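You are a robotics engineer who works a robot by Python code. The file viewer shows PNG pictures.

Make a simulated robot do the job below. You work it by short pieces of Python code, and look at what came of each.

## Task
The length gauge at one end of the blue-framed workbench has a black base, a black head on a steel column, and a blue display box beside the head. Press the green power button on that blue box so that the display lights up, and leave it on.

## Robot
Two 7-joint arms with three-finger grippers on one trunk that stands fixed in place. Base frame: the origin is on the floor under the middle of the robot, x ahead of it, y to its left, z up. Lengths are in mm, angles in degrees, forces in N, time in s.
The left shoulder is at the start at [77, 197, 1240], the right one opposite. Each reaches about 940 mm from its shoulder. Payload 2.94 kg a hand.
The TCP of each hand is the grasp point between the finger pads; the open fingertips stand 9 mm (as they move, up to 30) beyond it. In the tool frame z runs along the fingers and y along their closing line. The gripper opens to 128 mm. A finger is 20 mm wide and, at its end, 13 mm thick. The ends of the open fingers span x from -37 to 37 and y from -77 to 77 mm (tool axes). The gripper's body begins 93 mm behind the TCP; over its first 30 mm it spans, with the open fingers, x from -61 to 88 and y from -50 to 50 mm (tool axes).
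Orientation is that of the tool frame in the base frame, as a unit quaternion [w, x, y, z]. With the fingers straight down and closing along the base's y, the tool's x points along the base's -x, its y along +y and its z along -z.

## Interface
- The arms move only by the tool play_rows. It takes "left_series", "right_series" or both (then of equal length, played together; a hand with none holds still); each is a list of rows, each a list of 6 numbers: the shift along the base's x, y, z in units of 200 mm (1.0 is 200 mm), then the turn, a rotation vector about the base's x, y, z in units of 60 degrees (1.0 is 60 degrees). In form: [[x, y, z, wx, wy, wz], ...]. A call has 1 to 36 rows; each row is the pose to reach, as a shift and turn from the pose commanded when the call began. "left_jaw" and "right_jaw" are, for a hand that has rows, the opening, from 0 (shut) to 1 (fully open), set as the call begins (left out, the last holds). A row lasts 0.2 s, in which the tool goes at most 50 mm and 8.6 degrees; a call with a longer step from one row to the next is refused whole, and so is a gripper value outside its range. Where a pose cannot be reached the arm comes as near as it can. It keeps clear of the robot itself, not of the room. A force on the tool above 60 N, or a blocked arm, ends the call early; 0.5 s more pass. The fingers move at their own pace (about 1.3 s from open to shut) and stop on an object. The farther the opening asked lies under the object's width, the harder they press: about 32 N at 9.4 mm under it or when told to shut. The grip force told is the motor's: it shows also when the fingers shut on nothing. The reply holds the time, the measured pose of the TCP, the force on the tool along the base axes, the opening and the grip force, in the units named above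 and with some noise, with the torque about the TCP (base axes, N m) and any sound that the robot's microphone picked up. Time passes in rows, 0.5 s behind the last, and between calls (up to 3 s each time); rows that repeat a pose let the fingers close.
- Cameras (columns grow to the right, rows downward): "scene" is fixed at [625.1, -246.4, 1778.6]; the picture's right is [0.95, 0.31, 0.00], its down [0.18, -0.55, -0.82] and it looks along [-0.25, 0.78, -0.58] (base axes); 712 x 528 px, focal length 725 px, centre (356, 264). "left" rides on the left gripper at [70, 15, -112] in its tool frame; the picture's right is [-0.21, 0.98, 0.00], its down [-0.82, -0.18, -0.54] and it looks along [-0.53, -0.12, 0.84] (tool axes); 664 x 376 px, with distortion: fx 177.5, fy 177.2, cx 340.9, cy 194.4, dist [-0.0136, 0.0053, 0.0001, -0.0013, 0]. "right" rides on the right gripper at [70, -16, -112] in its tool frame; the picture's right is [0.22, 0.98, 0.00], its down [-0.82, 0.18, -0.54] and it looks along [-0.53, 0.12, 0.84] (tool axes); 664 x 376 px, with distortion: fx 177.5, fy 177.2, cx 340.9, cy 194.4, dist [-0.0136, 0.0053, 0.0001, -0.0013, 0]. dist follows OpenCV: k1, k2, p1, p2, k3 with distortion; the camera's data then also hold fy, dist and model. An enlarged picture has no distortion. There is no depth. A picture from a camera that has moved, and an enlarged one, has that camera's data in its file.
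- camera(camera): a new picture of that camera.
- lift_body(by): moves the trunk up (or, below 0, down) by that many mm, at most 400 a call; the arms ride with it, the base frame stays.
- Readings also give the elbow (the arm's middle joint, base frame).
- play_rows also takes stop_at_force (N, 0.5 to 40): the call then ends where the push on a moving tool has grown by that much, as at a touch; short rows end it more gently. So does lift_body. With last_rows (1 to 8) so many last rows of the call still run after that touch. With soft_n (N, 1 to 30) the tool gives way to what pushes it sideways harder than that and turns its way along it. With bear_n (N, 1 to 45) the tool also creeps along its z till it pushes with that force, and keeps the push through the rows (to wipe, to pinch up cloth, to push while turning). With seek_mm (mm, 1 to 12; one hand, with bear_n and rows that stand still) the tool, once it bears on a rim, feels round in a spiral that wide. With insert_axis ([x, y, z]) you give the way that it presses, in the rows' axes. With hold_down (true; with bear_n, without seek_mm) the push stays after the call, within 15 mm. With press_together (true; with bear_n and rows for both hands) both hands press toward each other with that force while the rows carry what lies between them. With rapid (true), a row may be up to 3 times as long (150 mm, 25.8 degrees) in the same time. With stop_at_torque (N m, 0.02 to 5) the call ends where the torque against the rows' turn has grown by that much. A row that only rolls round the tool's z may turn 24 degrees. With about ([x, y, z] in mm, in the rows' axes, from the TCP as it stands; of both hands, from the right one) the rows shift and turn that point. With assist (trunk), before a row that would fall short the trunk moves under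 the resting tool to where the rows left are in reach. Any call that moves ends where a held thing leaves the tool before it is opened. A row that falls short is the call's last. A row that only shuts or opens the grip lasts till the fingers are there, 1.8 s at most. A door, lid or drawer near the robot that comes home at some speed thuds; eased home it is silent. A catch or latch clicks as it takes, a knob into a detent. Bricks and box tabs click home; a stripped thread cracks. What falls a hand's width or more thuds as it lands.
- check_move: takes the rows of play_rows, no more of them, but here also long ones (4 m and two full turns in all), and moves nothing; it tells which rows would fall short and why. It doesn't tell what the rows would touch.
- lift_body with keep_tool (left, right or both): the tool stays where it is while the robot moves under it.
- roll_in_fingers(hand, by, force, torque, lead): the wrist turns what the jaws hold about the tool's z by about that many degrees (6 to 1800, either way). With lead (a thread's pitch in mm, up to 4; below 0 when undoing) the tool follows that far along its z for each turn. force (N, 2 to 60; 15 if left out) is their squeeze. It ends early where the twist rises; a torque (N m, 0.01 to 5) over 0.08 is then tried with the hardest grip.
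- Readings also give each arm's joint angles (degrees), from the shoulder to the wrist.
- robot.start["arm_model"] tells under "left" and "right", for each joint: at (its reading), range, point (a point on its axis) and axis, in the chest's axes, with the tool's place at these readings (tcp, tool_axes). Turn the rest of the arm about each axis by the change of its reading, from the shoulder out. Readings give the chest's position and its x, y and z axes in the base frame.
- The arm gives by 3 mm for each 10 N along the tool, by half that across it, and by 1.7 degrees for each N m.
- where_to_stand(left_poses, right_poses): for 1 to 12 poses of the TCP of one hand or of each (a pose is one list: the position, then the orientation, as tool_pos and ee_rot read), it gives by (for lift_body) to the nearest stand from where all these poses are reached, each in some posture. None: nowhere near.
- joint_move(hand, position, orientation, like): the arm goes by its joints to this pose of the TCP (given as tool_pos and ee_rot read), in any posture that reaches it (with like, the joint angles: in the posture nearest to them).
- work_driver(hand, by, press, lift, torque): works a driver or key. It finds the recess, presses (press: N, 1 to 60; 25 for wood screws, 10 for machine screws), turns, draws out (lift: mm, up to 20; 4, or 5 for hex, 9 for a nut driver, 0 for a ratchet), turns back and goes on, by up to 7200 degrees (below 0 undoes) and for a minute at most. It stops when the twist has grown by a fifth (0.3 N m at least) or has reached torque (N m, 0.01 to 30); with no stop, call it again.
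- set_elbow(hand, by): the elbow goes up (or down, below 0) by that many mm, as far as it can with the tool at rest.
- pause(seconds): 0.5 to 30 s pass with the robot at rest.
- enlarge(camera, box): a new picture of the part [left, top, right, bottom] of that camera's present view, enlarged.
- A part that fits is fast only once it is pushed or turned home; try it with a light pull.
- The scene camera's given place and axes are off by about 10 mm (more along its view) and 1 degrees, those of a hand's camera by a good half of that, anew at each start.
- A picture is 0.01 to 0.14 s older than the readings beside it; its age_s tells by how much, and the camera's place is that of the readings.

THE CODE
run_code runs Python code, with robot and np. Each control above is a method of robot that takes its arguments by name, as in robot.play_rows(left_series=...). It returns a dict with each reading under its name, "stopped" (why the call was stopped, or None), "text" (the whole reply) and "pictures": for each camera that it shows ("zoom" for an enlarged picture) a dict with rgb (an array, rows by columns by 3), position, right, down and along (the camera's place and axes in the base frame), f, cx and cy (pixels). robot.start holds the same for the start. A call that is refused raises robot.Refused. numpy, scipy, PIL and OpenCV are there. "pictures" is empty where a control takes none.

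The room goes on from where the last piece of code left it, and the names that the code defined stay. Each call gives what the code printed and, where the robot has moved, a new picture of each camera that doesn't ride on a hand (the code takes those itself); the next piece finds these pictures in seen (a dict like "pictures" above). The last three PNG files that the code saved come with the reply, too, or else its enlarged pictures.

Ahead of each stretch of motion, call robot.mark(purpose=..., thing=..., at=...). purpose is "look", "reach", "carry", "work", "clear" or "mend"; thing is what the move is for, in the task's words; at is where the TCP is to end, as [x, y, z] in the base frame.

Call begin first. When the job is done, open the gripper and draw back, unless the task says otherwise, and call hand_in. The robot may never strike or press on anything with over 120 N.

Request:
begin()

```text
The code runs in /workdir/runs/start0.
time_s: 0.0
left_tool_pos: [374.5, 439.9, 1401.4]
left_ee_rot: [0.0, -0.001, 1.0, 0.0]
left_contact_force: [-0.2, -0.4, 0.3]
left_ft_torque: [0.0, -0.02, 0.01]
left_grip_width: 128.0
left_gripper_force: 0.0
left_joint angles: [47.4, 132.3, 1.2, 86.2, 131.1, -115.2, 11.3]
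left_elbow: [77.9, 472.4, 1476.6]
right_tool_pos: [411.4, 42.1, 1387.1]
right_ee_rot: [0.0, 0.001, 1.0, 0.0]
right_contact_force: [0.1, -0.5, 0.6]
right_ft_torque: [0.0, 0.0, 0.02]
right_grip_width: 128.0
right_gripper_force: 0.1
right_joint angles: [141.1, 46.2, -57.5, 91.6, -55.2, 115.2, -89.6]
right_elbow: [384.5, -256.4, 1465.5]
trunk travel left (down, up): [-455.0, 92.0]
chest position: [42.5, 0.5, 1247.7]
chest axes: [[0.9154, 0.0004, -0.4026], [-0.0004, 1.0, 0.0], [0.4026, 0.0002, 0.9154]]
at 0 s; pictures: scene
```

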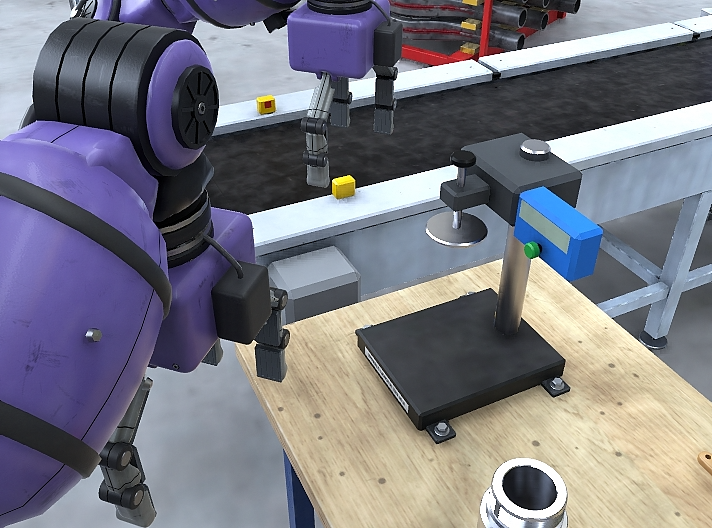

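```python
from PIL import Image
import json
print({k:v for k,v in robot.start.items() if k not in('pictures','text')})
P={}
for c in ['left','right','scene']:
    r=robot.camera(camera=c)
    p=r['pictures'][c]; P[c]=p
    print(c,{k:v for k,v in p.items() if k!='rgb'})
Image.fromarray(P['left']['rgb']).resize((1328,752),Image.LANCZOS).save('l.png')
Image.fromarray(P['right']['rgb']).resize((1328,752),Image.LANCZOS).save('r.png')
z=robot.enlarge(camera='scene',box=[480,160,620,300])
Z=z['pictures']['zoom']
print({k:v for k,v in Z.items() if k!='rgb'},Z['rgb'].shape)
Image.fromarray(Z['rgb']).save('z.png')
```

```text
{'stopped': None, 'time_s': 0.0, 'left_tool_pos': [374.5, 439.9, 1401.4], 'left_ee_rot': [0.0, -0.001, 1.0, 0.0], 'left_contact_force': [-0.2, -0.4, 0.3], 'left_ft_torque': [0.0, -0.02, 0.01], 'left_grip_width': 128.0, 'left_gripper_force': 0.0, 'left_joint angles': [47.4, 132.3, 1.2, 86.2, 131.1, -115.2, 11.3], 'left_elbow': [77.9, 472.4, 1476.6], 'right_tool_pos': [411.4, 42.1, 1387.1], 'right_ee_rot': [0.0, 0.001, 1.0, 0.0], 'right_contact_force': [0.1, -0.5, 0.6], 'right_ft_torque': [0.0, 0.0, 0.02], 'right_grip_width': 128.0, 'right_gripper_force': 0.1, 'right_joint angles': [141.1, 46.2, -57.5, 91.6, -55.2, 115.2, -89.6], 'right_elbow': [384.5, -256.4, 1465.5], 'trunk travel left (down, up)': [-455.0, 92.0], 'chest position': [42.5, 0.5, 1247.7], 'chest axes': [[0.9154, 0.0004, -0.4026], [-0.0004, 1.0, 0.0], [0.4026, 0.0002, 0.9154]], 'arm_model': {'left': {'at': [47.41, 132.25, 1.15, 86.23, 131.07, -115.17, 11.33], 'range': [[-66.0, 170.0], [-23.0, 147.0], [-147.0, 147.0], [2.0, 144.0], [-164.0, 164.0], [-115.0, 115.0], [-172.0, 172.0]], 'point': [[20.0, 125.6, 0.0], [35.9, 196.5, 6.7], [1.8, 281.8, 65.8], [-56.9, 473.5, 226.1], [0.9, 479.3, 321.8],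 [147.4, 438.7, 492.4], [169.6, 438.7, 442.0]], 'axis': [[0.0, -0.9553, -0.2955], [0.6767, -0.2176, 0.7034], [0.3119, -0.7807, -0.5416], [0.6804, 0.5814, -0.4462], [-0.6412, 0.1775, -0.7466], [-0.1794, -0.9806, -0.079], [-0.4026, 0.0, 0.9154]], 'slides': [False, False, False, False, False, False, False], 'tcp': [243.3, 438.7, 274.5], 'tool_axes': [[-0.9154, -0.0004, -0.4026], [-0.0004, 1.0, -0.0001], [0.4026, 0.0, -0.9154]]}, 'right': {'at': [141.13, 46.25, -57.46, 91.59, -55.15, 115.16, -89.64], 'range': [[-66.0, 170.0], [-23.0, 147.0], [-147.0, 147.0], [2.0, 144.0], [-164.0, 164.0], [-115.0, 115.0], [-172.0, 172.0]], 'point': [[20.0, -125.6, 0.0], [33.6, -187.3, 36.6], [93.5, -216.0, 123.3], [228.2, -254.9, 338.3], [226.2, -165.0, 405.1], [185.8, 41.7, 493.6], [207.9, 41.8, 443.2]], 'axis': [[0.0, -0.9553, 0.2955], [0.7785, -0.1855, -0.5996], [0.5486, -0.2629, 0.7937], [-0.8203, -0.353, 0.4501], [-0.1769, 0.9049, 0.3872], [-0.9151, -0.0064, -0.4032], [0.4032, 0.0005, -0.9151]], 'slides': [False, False, False, False, False, False, False], 'tcp': [281.7, 41.9, 275.8], 'tool_axes': [[-0.9151, -0.0001, -0.4032], [-0.0003, 1.0, 0.0004], [0.4032, 0.0005, -0.9151]]}}}
left {'position': array([ 304.9,  453. , 1513.6]), 'right': array([ 2.138e-01,  9.769e-01, -3.000e-04]), 'down': array([ 0.8208, -0.1795,  0.5423]), 'along': array([ 0.5297, -0.1162, -0.8401]), 'f': 177.5, 'cx': 340.9, 'cy': 194.4, 'fy': 177.2, 'dist': array([-0.0136,  0.0053,  0.0001, -0.0013,  0.    ]), 'model': 'radial', 'age_s': 0.028}
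right {'position': array([ 340.2,   27. , 1498.9]), 'right': array([-2.155e-01,  9.765e-01,  8.000e-04]), 'down': array([0.8209, 0.1808, 0.5416]), 'along': array([ 0.5288,  0.1174, -0.8405]), 'f': 177.5, 'cx': 340.9, 'cy': 194.4, 'fy': 177.2, 'dist': array([-0.0136,  0.0053,  0.0001, -0.0013,  0.    ]), 'model': 'radial', 'age_s': 0.022}
scene {'position': array([ 625.1, -246.4, 1778.6]), 'right': array([0.9518, 0.3068, 0.    ]), 'down': array([ 0.1773, -0.5502, -0.816 ]), 'along': array([-0.2503,  0.7766, -0.5781]), 'f': 725.3, 'cx': 356.0, 'cy': 264.0, 'age_s': 0.018}
{'position': array([ 625.1, -246.4, 1778.6]), 'right': array([0.9518, 0.3068, 0.    ]), 'down': array([ 0.1773, -0.5502, -0.816 ]), 'along': array([-0.2503,  0.7766, -0.5781]), 'f': 2735.5, 'cx': -375.7, 'cy': 392.2, 'age_s': 0.018} (528, 712, 3)
at 0 s; pictures: l.png, r.png, z.png
```

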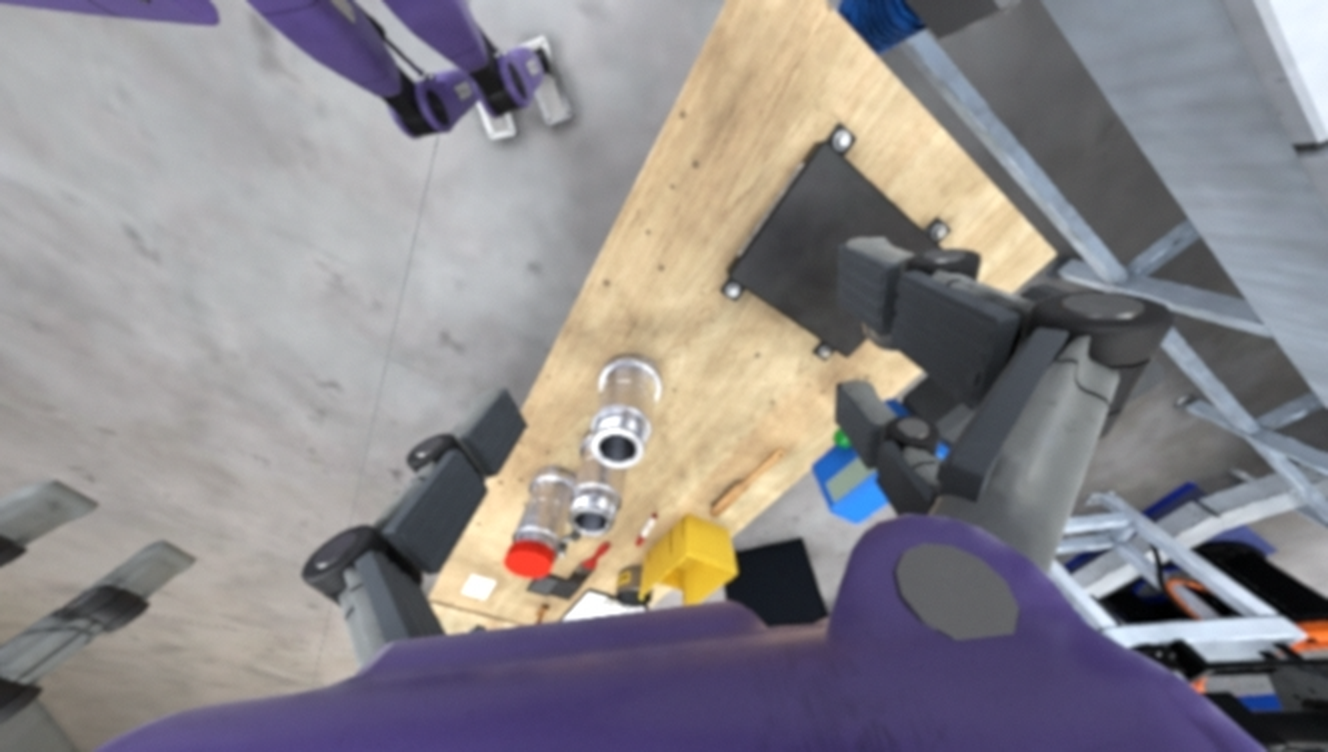

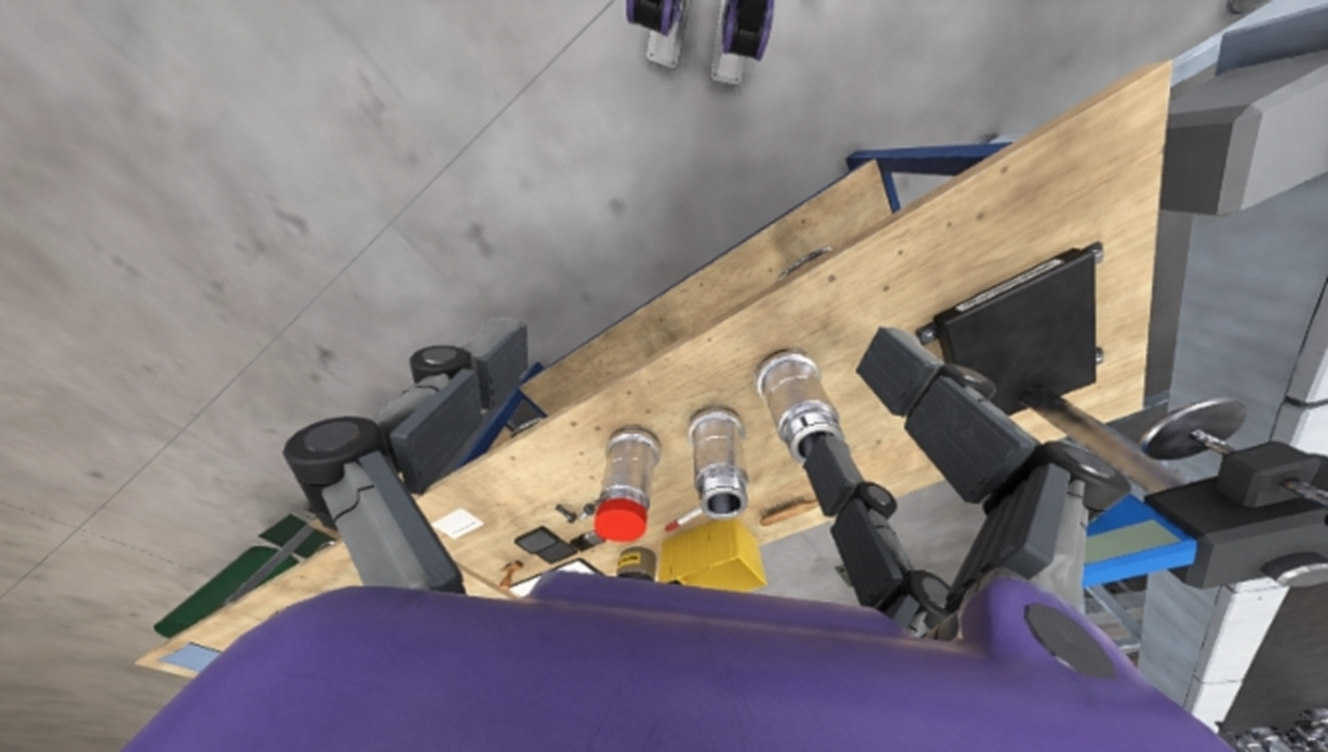

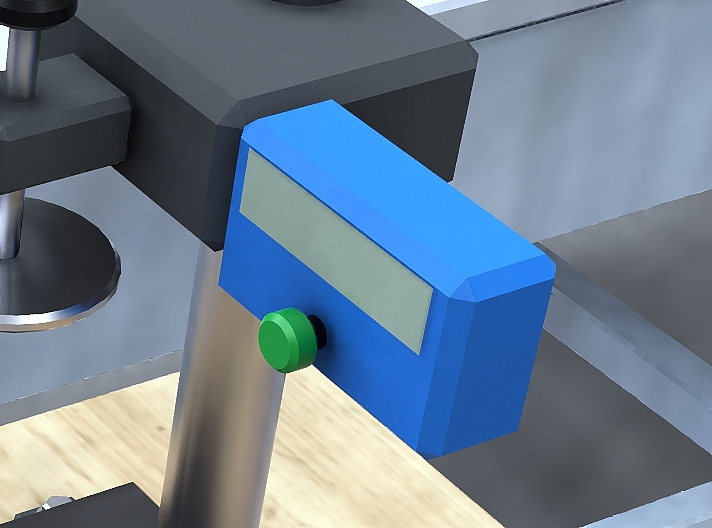

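```python
zl=robot.enlarge(camera='left',box=[390,180,490,275])['pictures']['zoom']
zr=robot.enlarge(camera='right',box=[520,200,664,310])['pictures']['zoom']
zs=robot.enlarge(camera='scene',box=[330,270,600,470])['pictures']['zoom']
for n,q in (('zl',zl),('zr',zr),('zs',zs)):
    print({k:v for k,v in q.items() if k!='rgb'},q['rgb'].shape)
    Image.fromarray(q['rgb']).save(n+'.png')
```

```text
{'position': array([ 304.9,  453. , 1513.6]), 'right': array([ 2.138e-01,  9.769e-01, -3.000e-04]), 'down': array([ 0.8208, -0.1795,  0.5423]), 'along': array([ 0.5297, -0.1162, -0.8401]), 'f': 695.9, 'cx': -60.3, 'cy': 56.9, 'age_s': 0.028} (377, 664, 3)
{'position': array([ 340.2,   27. , 1498.9]), 'right': array([-2.155e-01,  9.765e-01,  8.000e-04]), 'down': array([0.8209, 0.1808, 0.5416]), 'along': array([ 0.5288,  0.1174, -0.8405]), 'f': 599.4, 'cx': -516.1, 'cy': -18.9, 'age_s': 0.022} (377, 664, 3)
{'position': array([ 625.1, -246.4, 1778.6]), 'right': array([0.9518, 0.3068, 0.    ]), 'down': array([ 0.1773, -0.5502, -0.816 ]), 'along': array([-0.2503,  0.7766, -0.5781]), 'f': 1912.7, 'cx': 68.6, 'cy': -15.5, 'age_s': 0.018} (528, 712, 3)
at 0 s; pictures: zl.png, zr.png, zs.png
```

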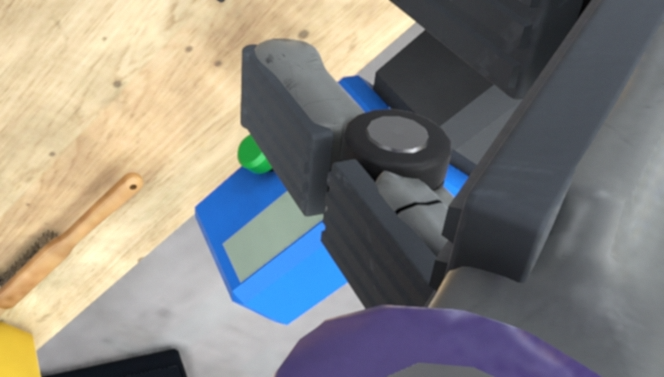

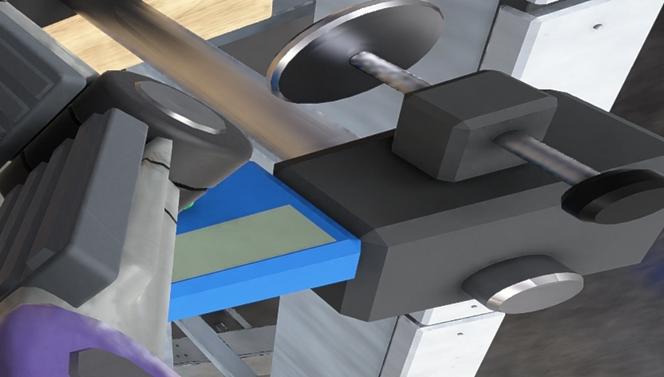

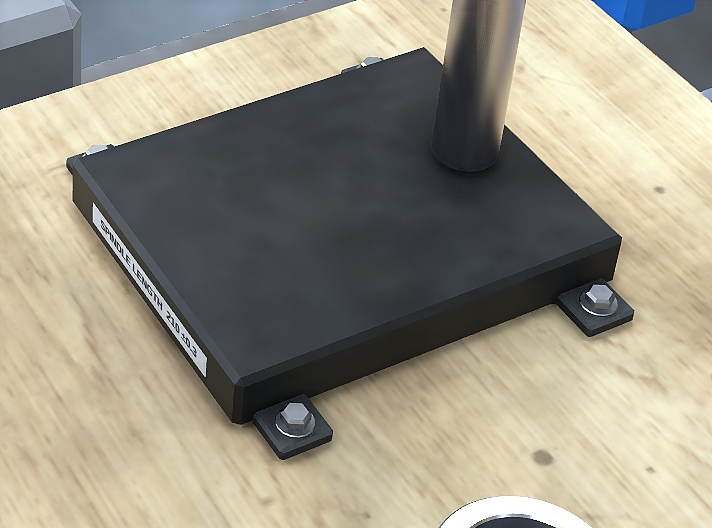

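```python
import cv2
def ray(p,u,v):
    if p.get('dist') is not None:
        K=np.array([[p['f'],0,p['cx']],[0,p['fy'],p['cy']],[0,0,1]])
        x,y=cv2.undistortPoints(np.array([[[u,v]]],float),K,np.array(p['dist'])).ravel()
    else:
        x=(u-p['cx'])/p['f'];y=(v-p['cy'])/p['f']
    d=x*np.array(p['right'])+y*np.array(p['down'])+np.array(p['along'])
    return np.array(p['position'],float),d/np.linalg.norm(d)
def tri(*rs):
    A=np.zeros((3,3));b=np.zeros(3)
    for o,d in rs:
        M=np.eye(3)-np.outer(d,d);A+=M;b+=M@o
    X=np.linalg.solve(A,b)
    return X,[round(float(np.linalg.norm(np.cross(X-o,d))),1) for o,d in rs]
def proj(p,X):
    d=np.array(X)-p['position'];z=d@p['along']
    return np.array([p['cx']+p['f']*(d@p['right'])/z,p['cy']+p['f']*(d@p['down'])/z])
def onz(r,z):
    o,d=r;return o+d*(z-o[2])/d[2]
np.set_printoptions(precision=1,suppress=True)
print('TL',tri(ray(Z,249,148),ray(zr,336,240)))
print('BL',tri(ray(Z,239,211),ray(zr,289,205)))
print('TR',tri(ray(Z,433,288),ray(zl,241,282)))
print('BR',tri(ray(Z,419,355),ray(zl,222,243)))
print('btn',tri(ray(Z,279,343),ray(zl,253,152)))
print('bolt1',tri(ray(zs,295,412),ray(P['left'],733/2,290/2),ray(P['right'],927/2,334/2)))
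print('bolt2',tri(ray(zs,599,293),ray(P['left'],824/2,351/2)))
print('bolt3',tri(ray(zs,97,149),ray(P['left'],842/2,139/2),ray(P['right'],1098/2,251/2)))
print('bolt4',tri(ray(zs,371,61),ray(P['left'],939/2,230/2),ray(P['right'],1099/2,355/2)))
print('spindle',tri(ray(P['scene'],529,487),ray(P['left'],617/2,447/2)))
print('knob',tri(ray(P['scene'],463,157),ray(zr,622,200)))
print('disc',tri(ray(P['scene'],456,226),ray(zr,358,58)))
print('coltop',tri(ray(P['scene'],535,146),ray(zr,536,293)))
for z in [1250,1290]:
    a=onz(ray(Z,249,148),z);b=onz(ray(Z,433,288),z);print(a,b,np.degrees(np.arctan2(*(b-a)[1::-1])))
a=onz(ray(zs,243,388),950);b=onz(ray(zs,621,245),950);c=onz(ray(zs,73,165),950)
print(np.degrees(np.arctan2(*(b-a)[1::-1])),np.degrees(np.arctan2(*(a-c)[1::-1])))
```

```text
TL (array([ 575.9,  678.7, 1253.2]), [3.4, 3.4])
BL (array([ 575.7,  677.6, 1225.6]), [3.6, 3.6])
TR (array([ 641.7,  551.4, 1274.6]), [12.0, 12.0])
BR (array([ 641. ,  550.4, 1248.3]), [12.4, 12.4])
btn (array([ 593.9,  573.3, 1229.1]), [12.3, 12.3])
bolt1 (array([503.6, 503.7, 934.5]), [17.9, 8.3, 10.6])
bolt2 (array([663.1, 655.3, 933.6]), [17.2, 17.2])
bolt3 (array([327.8, 672. , 947.2]), [22.9, 7.9, 16.6])
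bolt4 (array([479. , 831.4, 936.4]), [27.2, 14.8, 16.9])
spindle (array([ 642.7,  286.2, 1120.5]), [9.3, 9.3])
knob (array([ 481. ,  720.9, 1284.3]), [4.0, 4.0])
disc (array([ 479.9,  720.3, 1162.8]), [4.8, 4.8])
coltop (array([ 576.2,  818.5, 1272.3]), [2.7, 2.7])
[ 574.1  690.8 1250. ] [ 648.6  612.  1250. ] -46.60142925227859
[ 577.9  619.9 1290. ] [ 646.8  547.  1290. ] -46.60142925227859
43.784929198214115 -45.683502202391075
at 0 s; pictures: none, as the robot has not moved
```

```python
a1=robot.enlarge(camera='left',box=[345,50,495,195])['pictures']['zoom']
a2=robot.enlarge(camera='right',box=[440,100,590,220])['pictures']['zoom']
a3=robot.enlarge(camera='scene',box=[270,60,430,200])['pictures']['zoom']
for n,q in (('a1',a1),('a2',a2),('a3',a3)):
    Image.fromarray(q['rgb']).resize((q['rgb'].shape[1]*2,q['rgb'].shape[0]*2),Image.LANCZOS).save(n+'.png')
T=np.array([374.5,439.9,1401.4])
for x,y in [(0,-70.5),(27,70.5),(-27,70.5)]:
    print(x,y,2*proj(a3,T+[-x,y,-9]))
T=np.array([411.4, 42.1, 1387.1])
for x,y in [(0,70.5),(27,-70.5),(-27,-70.5),(0,-70.5),(27,70.5),(-27,70.5)]:
    print(x,y,proj(P['scene'],T+[-x,y,-9]))
```

```text
0 -70.5 [ 402.2 1051.2]
27 70.5 [558.2 603.8]
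-27 70.5 [879.4 649.7]
0 70.5 [236.  381.6]
27 -70.5 [100.8 522.3]
-27 -70.5 [176.4 545.6]
0 -70.5 [138.1 533.8]
27 70.5 [204.8 374.1]
-27 70.5 [268.  389.2]
at 0 s; pictures: a1.png, a2.png, a3.png
```

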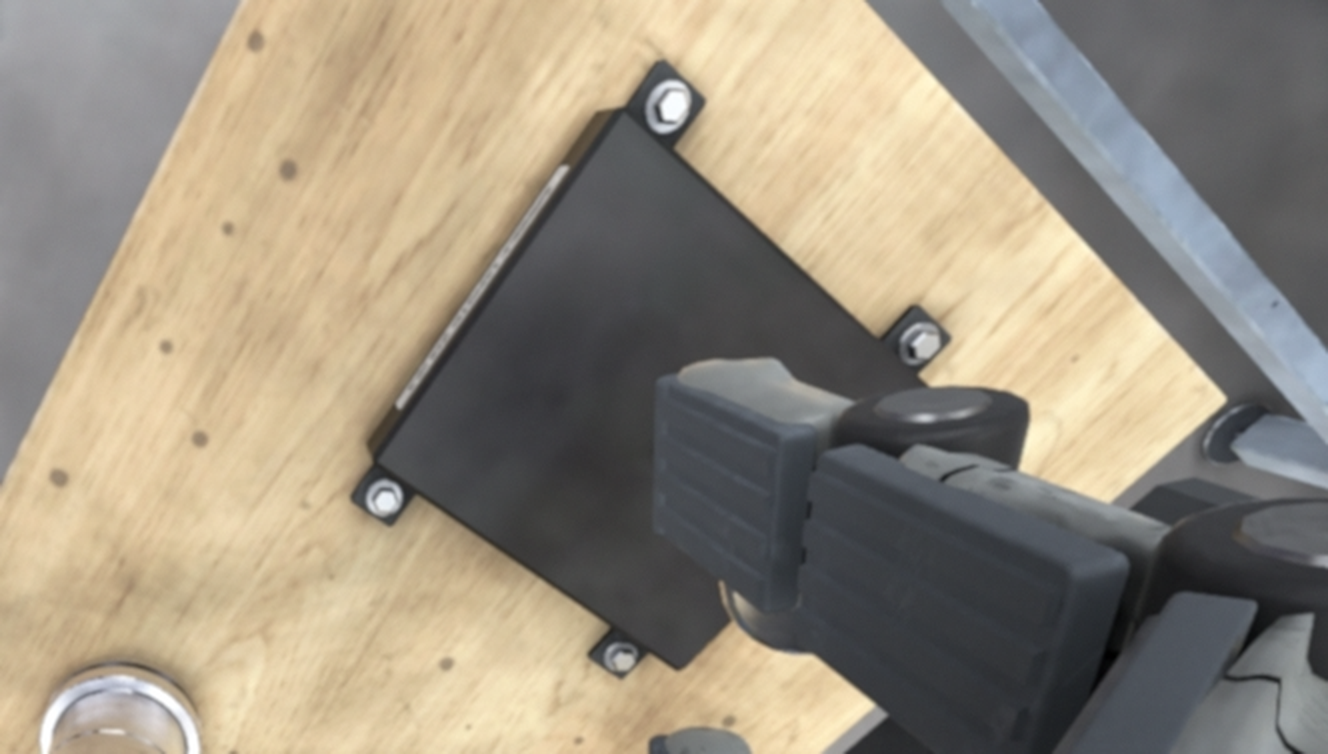

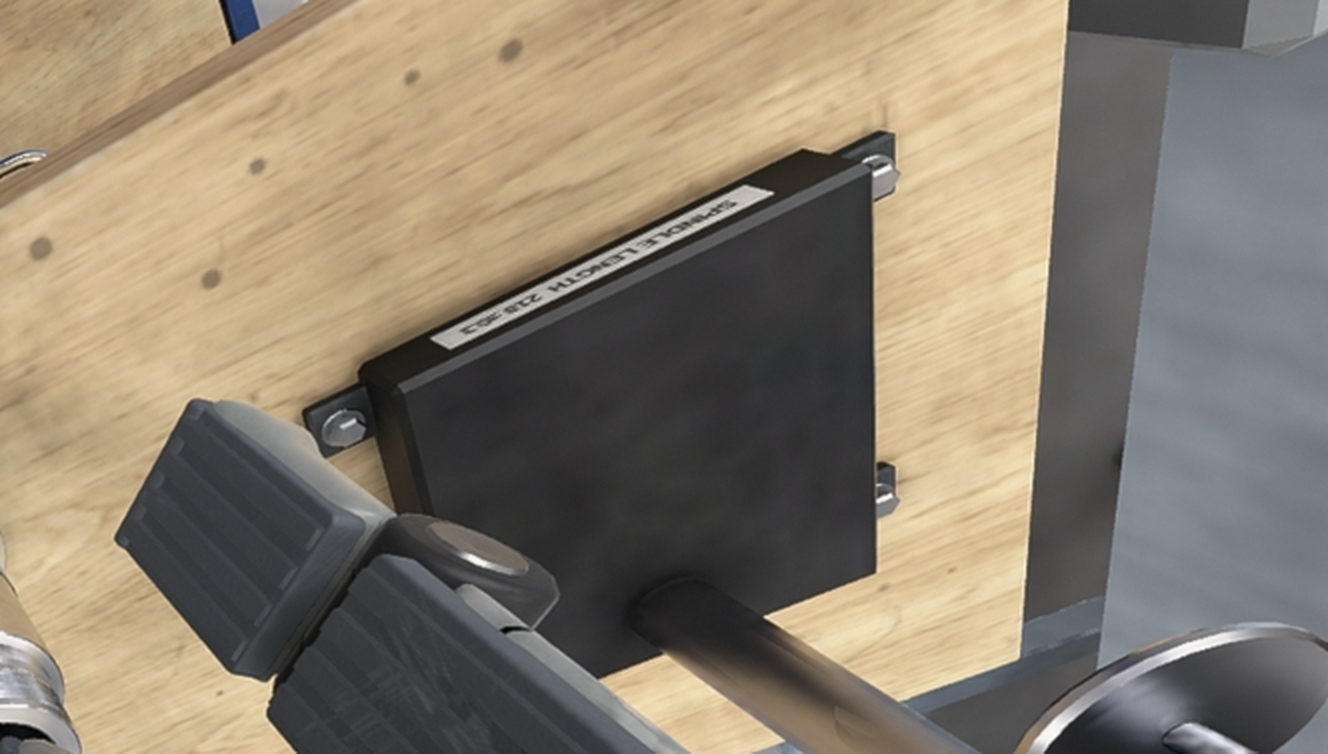

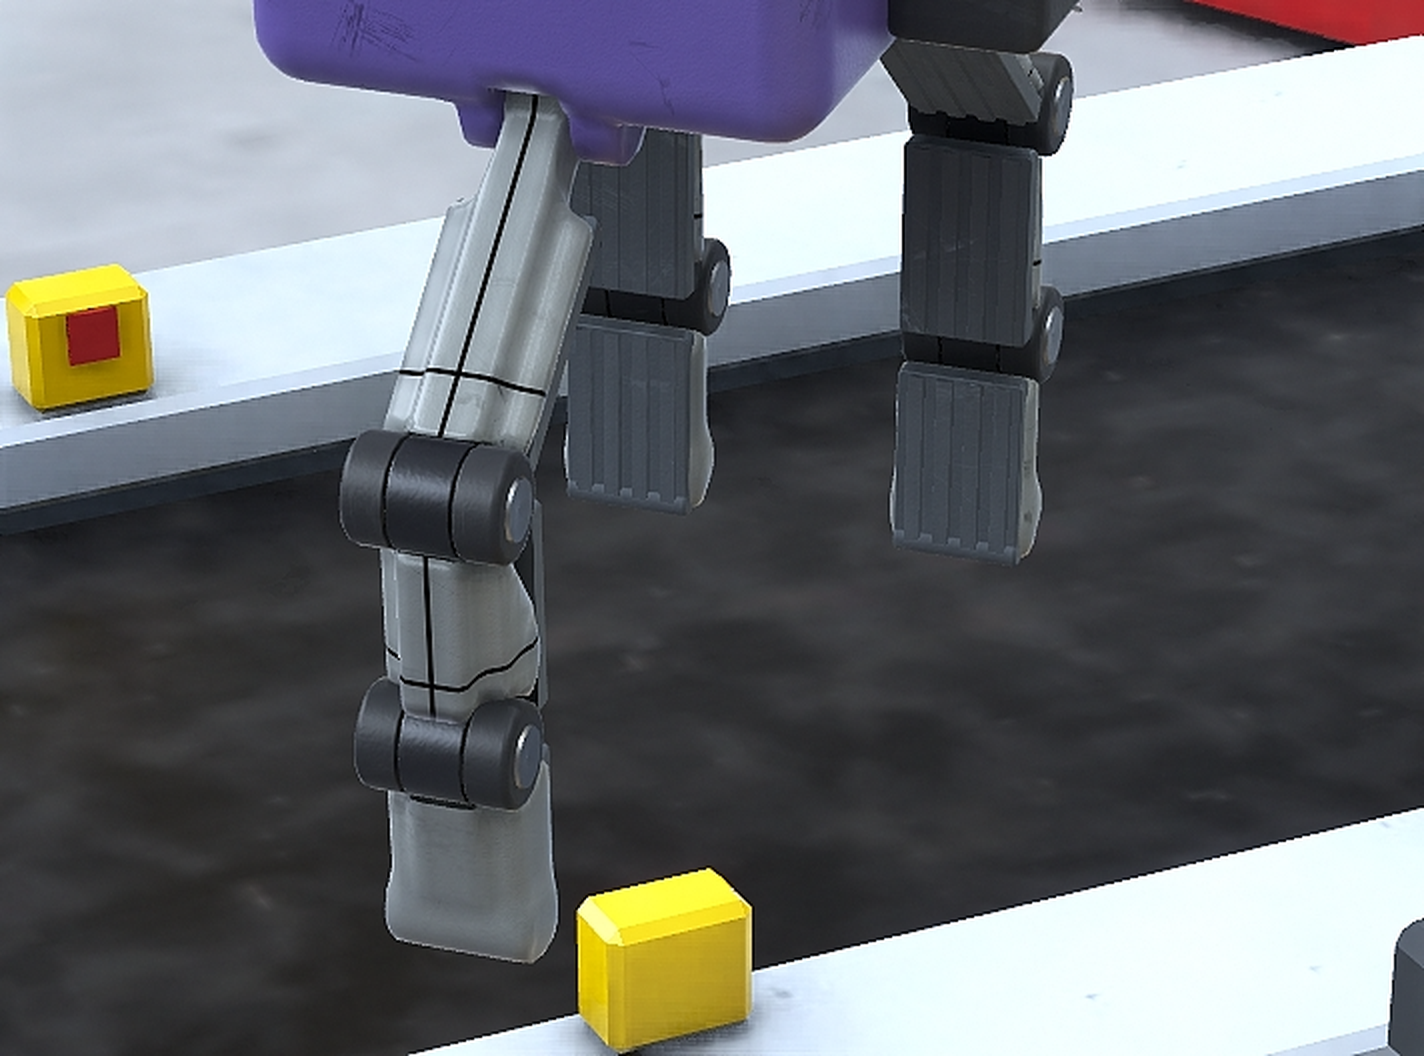

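```python
a4=robot.enlarge(camera='scene',box=[220,300,520,528])['pictures']['zoom']
Image.fromarray(a4['rgb']).resize((1424,1056),Image.LANCZOS).save('a4.png')
for n,(u,v) in dict(k1=(255,42),k2=(288,170),k3=(228,229),k4=(166,347),k5=(199,439),k6=(59,478),k7=(446,664)).items():
    X=onz(ray(a1,u/2,v/2),925);print(n,X,2*proj(a4,X))
```

```text
k1 [254.6 465.1 925. ] [250.8 539.4]
k2 [312.5 470.9 925. ] [416.6 566.6]
k3 [332.7 432.6 925. ] [432.3 665.8]
k4 [384.5 382.4 925. ] [530.9 826. ]
k5 [440.8 388.5 925. ] [710.2 856.4]
k6 [445.3 294.3 925. ] [ 628.8 1120.2]
k7 [633.3 524.4 925. ] [1400.2  677.3]
at 0 s; pictures: a4.png
```

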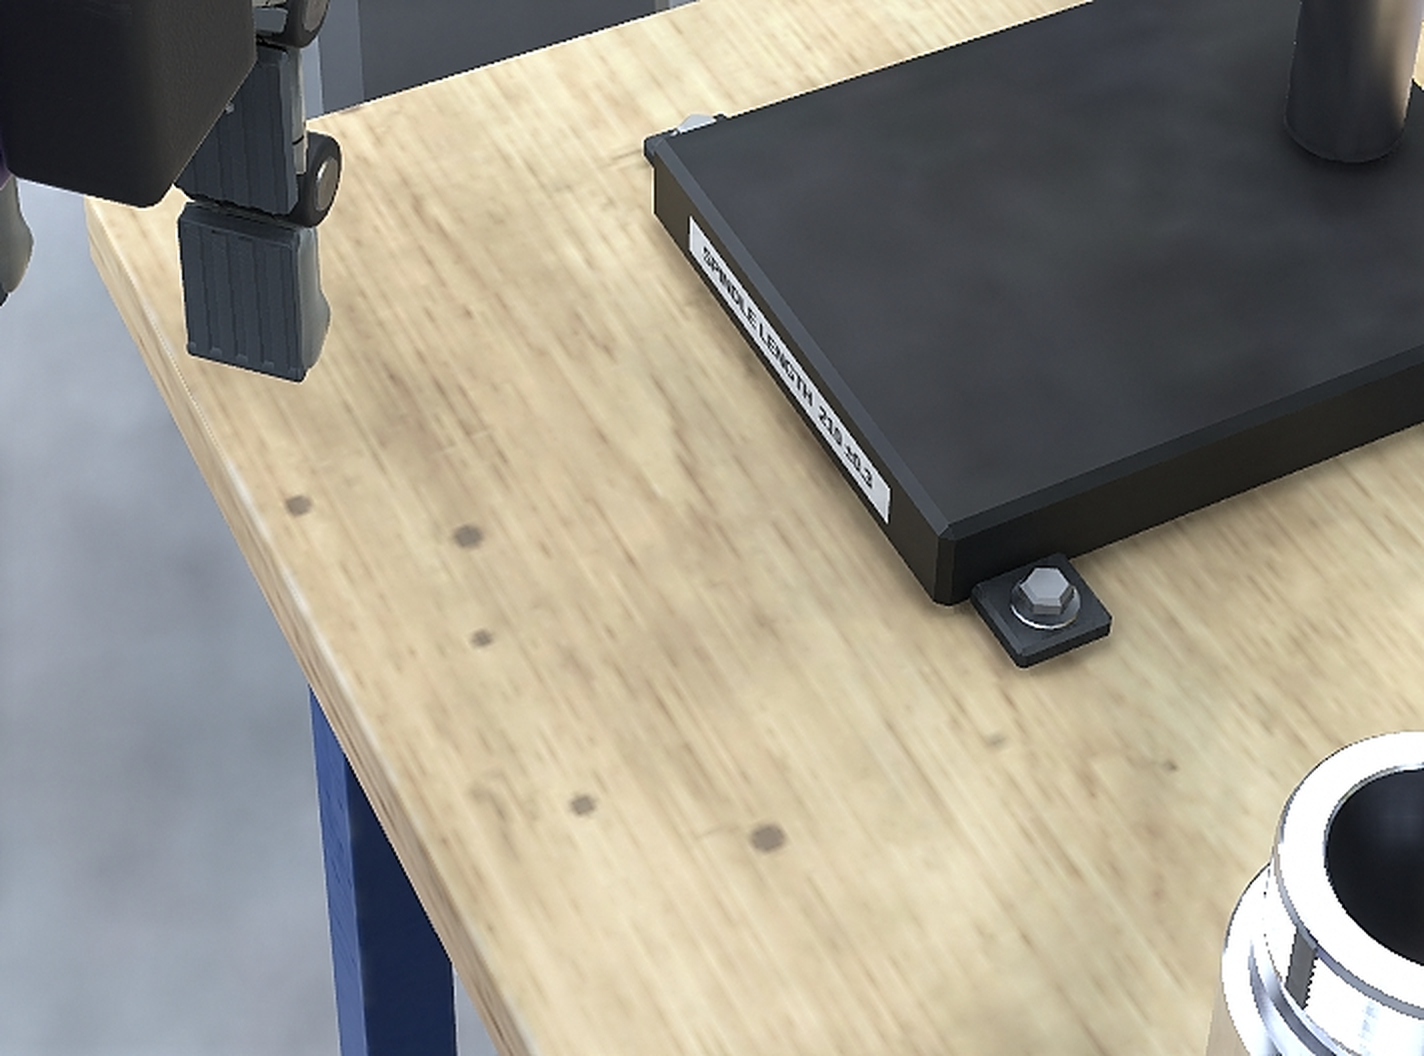

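```python
from scipy.optimize import least_squares
from scipy.spatial.transform import Rotation as Rot
def Rq(q): return Rot.from_quat([q[1],q[2],q[3],q[0]]).as_matrix()
def qR(R):
    q=Rot.from_matrix(R).as_quat();return [float(q[3]),float(q[0]),float(q[1]),float(q[2])]
def cproj(p,e,X):
    R=np.stack([p['right'],p['down'],p['along']],1)
    c=Rot.from_rotvec(np.radians(e[3:])).as_matrix().T@(R.T@(X-p['position'])-e[:3])
    return c/np.linalg.norm(c)
def cray(p,u,v):
    R=np.stack([p['right'],p['down'],p['along']],1)
    return R.T@ray(p,u,v)[1]
obs=[]
def O(n,cam,p,u,v,s=1,sig=1.): obs.append((n,cam,p,cray(p,u/s,v/s),sig))
for n,uv in dict(k1=(255,42),k2=(288,170),k3=(228,229),k4=(166,347),k5=(199,439),k6=(59,478),k7=(446,664),k8=(1075,358),kc=(1226,401),b1=(384,499),b2=(622,659),b3=(672,105),b4=(923,344)).items(): O(n,'left',a1,*uv,2)
for n,uv in dict(k2=(511,49),k3=(411,77),k4=(257,166),k5=(211,278),k6=(41,248),k8=(952,570),kc=(1021,656),b1=(348,431)).items(): O(n,'right',a2,*uv,2)
for n,uv in dict(k1=(298,504),k2=(468,536),k3=(482,638),k4=(582,804),k5=(767,837),b1=(1048,582)).items(): O(n,'scene',a4,*uv,2)
O('k7','scene',zs,543,457);O('b2','scene',zs,599,292)
O('TL','scene',Z,249,148);O('TL','right',zr,336,240)
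O('BL','scene',Z,239,211);O('BL','right',zr,289,205)
O('TR','scene',Z,433,288);O('TR','left',zl,241,282)
O('BR','scene',Z,419,355);O('BR','left',zl,222,243)
O('btn','scene',Z,277,345);O('btn','left',zl,251,152,sig=3)
O('knob','scene',P['scene'],463,155,sig=3);O('knob','right',zr,632,205,sig=5)
O('disc','scene',P['scene'],456,226,sig=3);O('disc','right',zr,358,58,sig=5)
TL_=np.array([374.5,439.9,1401.4]);TR_=np.array([411.4,42.1,1387.1])
RL=Rq([0,-.001,1,0]);RR=Rq([0,.001,1,0])
fixed={'Lt':TL_+RL@[0,-76,8],'La':TL_+RL@[27,64,9],'Lb':TL_+RL@[-27,64,9],'Rb':TR_+RR@[-27,64,9],'Ra':TR_+RR@[27,64,9]}
O('Lt','scene',a3,463,952,2,3);O('La','scene',a3,628,508,2,2);O('Lb','scene',a3,956,557,2,2);O('Rb','scene',a4,246,367,2,4)
O('La','left',a1,656,455,2,12);O('Ra','right',a2,153,473,2,12)
cams=['scene','left','right']
def solve():
    names=sorted({o[0] for o in obs}-set(fixed))
    X0=[]
    for n in names:
        rs=[(o[2]['position'],np.stack([o[2]['right'],o[2]['down'],o[2]['along']],1)@o[3]) for o in obs if o[0]==n]
        X0.append(tri(*rs)[0])
    def unp(x):
        E={c:x[6*i:6*i+6] for i,c in enumerate(cams)}
        X={n:x[18+3*i:21+3*i] for i,n in enumerate(names)};X.update(fixed);return E,X
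    def res(x):
        E,X=unp(x);r=[]
        for n,c,p,d,s in obs: r+=list((cproj(p,E[c],X[n])-d)*1000/s)
        r+=list(E['scene']/[7,7,12,.7,.7,.7])+list(E['left']/[4,4,4,.4,.4,.4])+list(E['right']/[4,4,4,.4,.4,.4])
        ks=[X[n][2] for n in names if n[0]=='k' and n!='knob'];r+=list((np.array(ks)-np.mean(ks))/.7)
        r+=[(X['TL'][2]-X['TR'][2])/.5,(X['BL'][2]-X['BR'][2])/.5]
        return np.array(r)
    s=least_squares(res,np.r_[np.zeros(18),np.ravel(X0)],loss='soft_l1')
    E,X=unp(s.x)
    sd=np.sqrt(np.diag(np.linalg.inv(s.jac.T@s.jac)))
    for c in cams: print(c,np.round(E[c],2).tolist())
    for i,n in enumerate(names): print(n,X[n],sd[18+3*i:21+3*i])
    print([(o[0],o[1],round(float(np.linalg.norm(cproj(o[2],E[o[1]],X[o[0]])-o[3])*1000),1)) for o in obs])
    return E,X
E,X=solve()
for a,b in (('TL','TR'),('BL','BR'),('b3','b1'),('b1','b2')):
    v=X[b]-X[a];print(a,b,np.linalg.norm(v),np.degrees(np.arctan2(v[1],v[0])))
```

```text
code6:51: RuntimeWarning: invalid value encountered in sqrt
  sd=np.sqrt(np.diag(np.linalg.inv(s.jac.T@s.jac)))
scene [0.0, 0.0, 0.0, 0.0, 0.0, 0.0]
left [0.0, 0.0, 0.0, 0.0, 0.0, 0.0]
right [0.0, 0.0, 0.0, 0.0, 0.0, 0.0]
BL [ 575.7  676.8 1226. ] [ 6.3 18.1  8.9]
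BR [ 640.9  550.3 1248.4] [14.9 30.5 35. ]
TL [ 575.8  678.  1253.5] [ 6.3 17.8  8.2]
TR [ 641.7  551.3 1274.7] [15.2 28.8 32.9]
b1 [504.8 502.6 940.7] [10.4 10.6 10.2]
b2 [664.3 654.7 937.3] [13.9 19.6 39.7]
b3 [ 304.9  453.  1513.6] [nan 0.8 9.6]
b4 [ 304.9  453.  1513.6] [0.2 0.4 0.8]
btn [ 593.4  571.9 1229.3] [14.7 19.8 28.6]
disc [ 479.9  718.1 1164.1] [ 5.5 25.7 14.1]
k1 [263.5 467.4 942.8] [10.6 11.4 14.9]
k2 [316.3 474.  931.1] [ 4.9  8.3 11.2]
k3 [336.3 435.8 929.9] [ 4.8  8.1 11.9]
k4 [388.1 386.  927.7] [ 5.4  8.1 12.9]
k5 [444.9 392.8 925.8] [ 6.7  9.4 14.1]
k6 [442.8 295.2 930.7] [3.3 3.4 8.2]
k7 [648.2 531.4 920.6] [12.5  7.8 19. ]
k8 [498.7 897.2 946.3] [ 6.1 15.4 14.7]
kc [540.4 985.2 952. ] [ 7.8 19.8 16.4]
knob [ 480.8  719.1 1288.4] [ 5.4 23.9  9.8]
[('k1', 'left', 13.7), ('k2', 'left', 8.7), ('k3', 'left', 8.3), ('k4', 'left', 8.6), ('k5', 'left', 9.9), ('k6', 'left', 2.2), ('k7', 'left', 17.8), ('k8', 'left', 1.9), ('kc', 'left', 2.6), ('b1', 'left', 14.7), ('b2', 'left', 21.1), ('b3', 'left', 1999.9), ('b4', 'left', 0.9), ('k2', 'right', 12.1), ('k3', 'right', 11.2), ('k4', 'right', 10.1), ('k5', 'right', 10.6), ('k6', 'right', 2.2), ('k8', 'right', 1.5), ('kc', 'right', 2.0), ('b1', 'right', 11.6), ('k1', 'scene', 6.8), ('k2', 'scene', 11.8), ('k3', 'scene', 11.1), ('k4', 'scene', 10.8), ('k5', 'scene', 11.7), ('b1', 'scene', 14.6), ('k7', 'scene', 10.6), ('b2', 'scene', 12.1), ('TL', 'scene', 3.2), ('TL', 'right', 4.7), ('BL', 'scene', 3.4), ('BL', 'right', 4.9), ('TR', 'scene', 12.8), ('TR', 'left', 28.4), ('BR', 'scene', 12.9), ('BR', 'left', 28.3), ('btn', 'scene', 12.3), ('btn', 'left', 28.8), ('knob', 'scene', 3.7), ('knob', 'right', 5.4), ('disc', 'scene', 4.1), ('disc', 'right', 6.1), ('Lt', 'scene', 24.4), ('La', 'scene', 25.1), ('Lb', 'scene',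 25.2), ('Rb', 'scene', 21.9), ('La', 'left', 42.4), ('Ra', 'right', 17.6)]
TL TR 144.38981551614208 -62.54016718902225
BL BR 144.08220039019142 -62.725268521371376
b3 b1 608.7881876617355 13.934643360253226
b1 b2 220.41490799986477 43.63788823685445
at 0 s; pictures: none, as the robot has not moved
```

```python
obs[:]=[o for o in obs if o[0] not in('b3','b4')]
E,X=solve()
for a,b in (('TL','TR'),('BL','BR'),('b1','b2')):
    v=X[b]-X[a];print(a,b,np.linalg.norm(v),np.degrees(np.arctan2(v[1],v[0])))
```

```text
scene [2.69, 5.06, 10.55, -0.69, -0.95, -0.64]
left [3.09, -1.13, -0.87, 0.2, 0.74, 0.16]
right [-2.46, -0.23, -2.06, -0.11, -0.52, 0.02]
BL [ 563.   623.6 1240.7] [2.  4.2 2.4]
BR [ 633.3  552.9 1240.6] [2.2 3.3 2.3]
TL [ 562.6  623.2 1267.3] [2.  4.1 2.3]
TR [ 633.7  553.5 1267.3] [2.2 3.2 2.2]
b1 [505.3 509.7 918.3] [2.7 4.7 5.1]
b2 [659.7 664.7 919. ] [3.8 6.4 5.7]
btn [ 586.5  574.9 1219.9] [2.1 3.6 2.7]
disc [ 473.   654.8 1185.7] [ 3.1 12.9  7.9]
k1 [251.3 476.6 901.4] [2.6 4.  5.4]
k2 [311.5 482.9 901.3] [2.4 4.2 5.4]
k3 [332.7 443.  901.3] [2.4 4.  5.3]
k4 [386.8 391.1 901.3] [2.4 3.9 5.3]
k5 [445.1 397.9 901.4] [2.5 4.1 5.3]
k6 [449.7 300.5 901.5] [2.7 3.8 5.4]
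k7 [645.6 540.1 901.3] [3.6 5.5 5.4]
k8 [514.5 950.9 901.4] [ 3.5 10.   5.4]
kc [ 562.6 1054.5  901.4] [ 4.  11.8  5.4]
knob [ 473.2  656.1 1301.3] [ 2.9 11.7  5.6]
[('k1', 'left', 0.1), ('k2', 'left', 0.1), ('k3', 'left', 0.2), ('k4', 'left', 0.1), ('k5', 'left', 0.2), ('k6', 'left', 0.4), ('k7', 'left', 0.2), ('k8', 'left', 0.3), ('kc', 'left', 0.7), ('b1', 'left', 0.8), ('b2', 'left', 0.4), ('k2', 'right', 0.2), ('k3', 'right', 0.2), ('k4', 'right', 0.3), ('k5', 'right', 0.3), ('k6', 'right', 0.4), ('k8', 'right', 0.5), ('kc', 'right', 0.9), ('b1', 'right', 0.6), ('k1', 'scene', 0.3), ('k2', 'scene', 0.2), ('k3', 'scene', 0.4), ('k4', 'scene', 0.5), ('k5', 'scene', 0.2), ('b1', 'scene', 1.6), ('k7', 'scene', 0.5), ('b2', 'scene', 0.7), ('TL', 'scene', 0.2), ('TL', 'right', 0.2), ('BL', 'scene', 0.3), ('BL', 'right', 0.3), ('TR', 'scene', 0.3), ('TR', 'left', 0.2), ('BR', 'scene', 0.2), ('BR', 'left', 0.2), ('btn', 'scene', 0.5), ('btn', 'left', 2.1), ('knob', 'scene', 0.8), ('knob', 'right', 1.5), ('disc', 'scene', 0.5), ('disc', 'right', 0.9), ('Lt', 'scene', 0.5), ('La', 'scene', 0.5), ('Lb', 'scene', 0.7), ('Rb', 'scene', 2.4), ('La', 'left', 6.3), ('Ra', 'right', 0.3)]
TL TR 99.56383543377117 -44.42581936894967
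BL BR 99.69490214516229 -45.19611613275742
b1 b2 218.77510060929094 45.101553220325
at 0 s; pictures: none, as the robot has not moved
```

```python
B=X['btn'].copy();d=np.array([1,1,0])/2**.5;lat=np.array([-1,1,0])/2**.5
def mkR(roll):
    x=np.array([0,0,-1.]);R=np.stack([x,np.cross(d,x),d],1)
    return R@Rot.from_euler('z',roll,degrees=True).as_matrix()
def rows(p0,R0,p1,R1,n):
    rv=Rot.from_matrix(R1@R0.T).as_rotvec(degrees=True)
    t=np.arange(1,n+1)/n; s=.5*t+.5*(3*t**2-2*t**3)
    return [list(np.r_[(p1-p0)*k/200,rv*k/60]) for k in s]
for roll in [0,-45,45,-90,90]:
    R1=mkR(roll);p1=B-R1@[0,-6.5,30]-d*50
    rr=rows(TL_,RL,p1,R1,24)
    rr+= [list(np.array(rr[-1])+np.r_[d*k/200,0,0,0]) for k in(35,70)]
    print(roll,p1,robot.check_move(left_series=rr)['text'])
```

```text
0 [ 525.3  522.9 1219.9] every row is in reach
-45 [ 526.7  521.6 1215.3] every row is in reach
45 [ 526.7  521.6 1224.5] every row is in reach
-90 [ 529.9  518.3 1213.4] left hand would fall short: row 12, 13, 14, 15, 16, 17, 18, 19, 20, 21, 22, 23, 24, 25, 26 (row 12: the arm would meet the robot's body; short by 12.0 mm and 7.0 degrees; another posture of the arm reaches the last pose; with assist the robot looks for a place from which the rows are in reach)
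90 [ 529.9  518.3 1226.4] every row is in reach
at 0 s; pictures: scene
```

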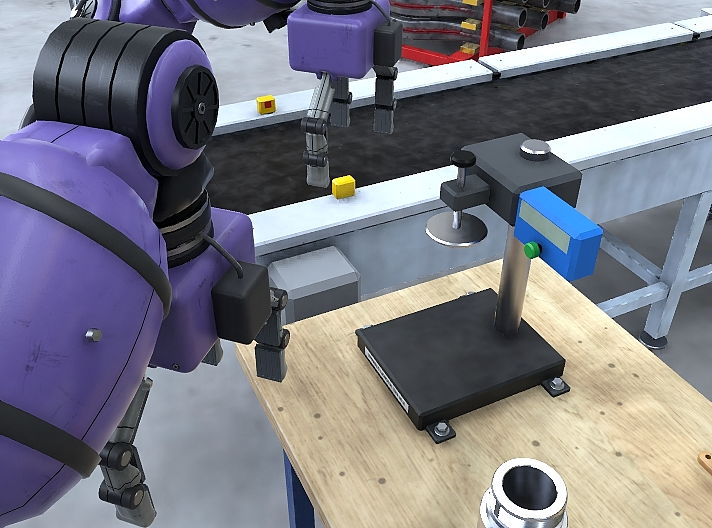

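```python
R1=mkR(0);p1=B-R1@[0,-6.5,30]-d*45
robot.mark(purpose='reach',thing='green power button',at=p1.tolist())
r=robot.play_rows(left_series=rows(TL_,RL,p1,R1,16),left_jaw=0)
print(r['text'])
L1=robot.camera(camera='left')['pictures']['left']
Image.fromarray(L1['rgb']).resize((1328,752),Image.LANCZOS).save('l.png')
u,v=proj(L1,B)
c1=robot.enlarge(camera='left',box=[int(u-70),int(v-45),int(u+70),int(v+55)])['pictures']['zoom']
c2=robot.enlarge(camera='scene',box=[440,190,600,320])['pictures']['zoom']
for n,q in (('c1',c1),('c2',c2)):
    Image.fromarray(q['rgb']).resize((q['rgb'].shape[1]*2,q['rgb'].shape[0]*2),Image.LANCZOS).save(n+'.png')
```

```text
time_s: 3.6
left_tool_pos: [529.7, 527.1, 1219.1]
left_ee_rot: [0.655, -0.269, 0.652, 0.27]
left_contact_force: [-0.4, -0.1, 0.5]
left_ft_torque: [0.0, -0.02, 0.01]
left_grip_width: 0.2
left_gripper_force: 0.1
left_joint angles: [74.4, 115.7, -69.0, 136.0, 1.8, -87.3, 116.8]
left_elbow: [115.4, 535.5, 1367.3]
right_tool_pos: [412.3, 43.4, 1386.5]
right_ee_rot: [0.0, 0.001, 1.0, 0.0]
right_contact_force: [-0.1, -0.6, -0.2]
right_ft_torque: [0.02, 0.01, -0.03]
right_grip_width: 128.0
right_gripper_force: 0.1
right_joint angles: [141.1, 46.2, -57.4, 91.6, -55.2, 115.2, -89.6]
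right_elbow: [384.5, -256.4, 1465.5]
left joints allow a turn about the tool's z of: [290.0, -50.0]
trunk travel left (down, up): [-455.0, 92.0]
chest position: [43.0, 0.7, 1247.7]
chest axes: [[0.9152, 0.0, -0.403], [0.0, 1.0, -0.0002], [0.403, 0.0002, 0.9152]]
at 5 s; pictures: scene, l.png, c1.png, c2.png
```

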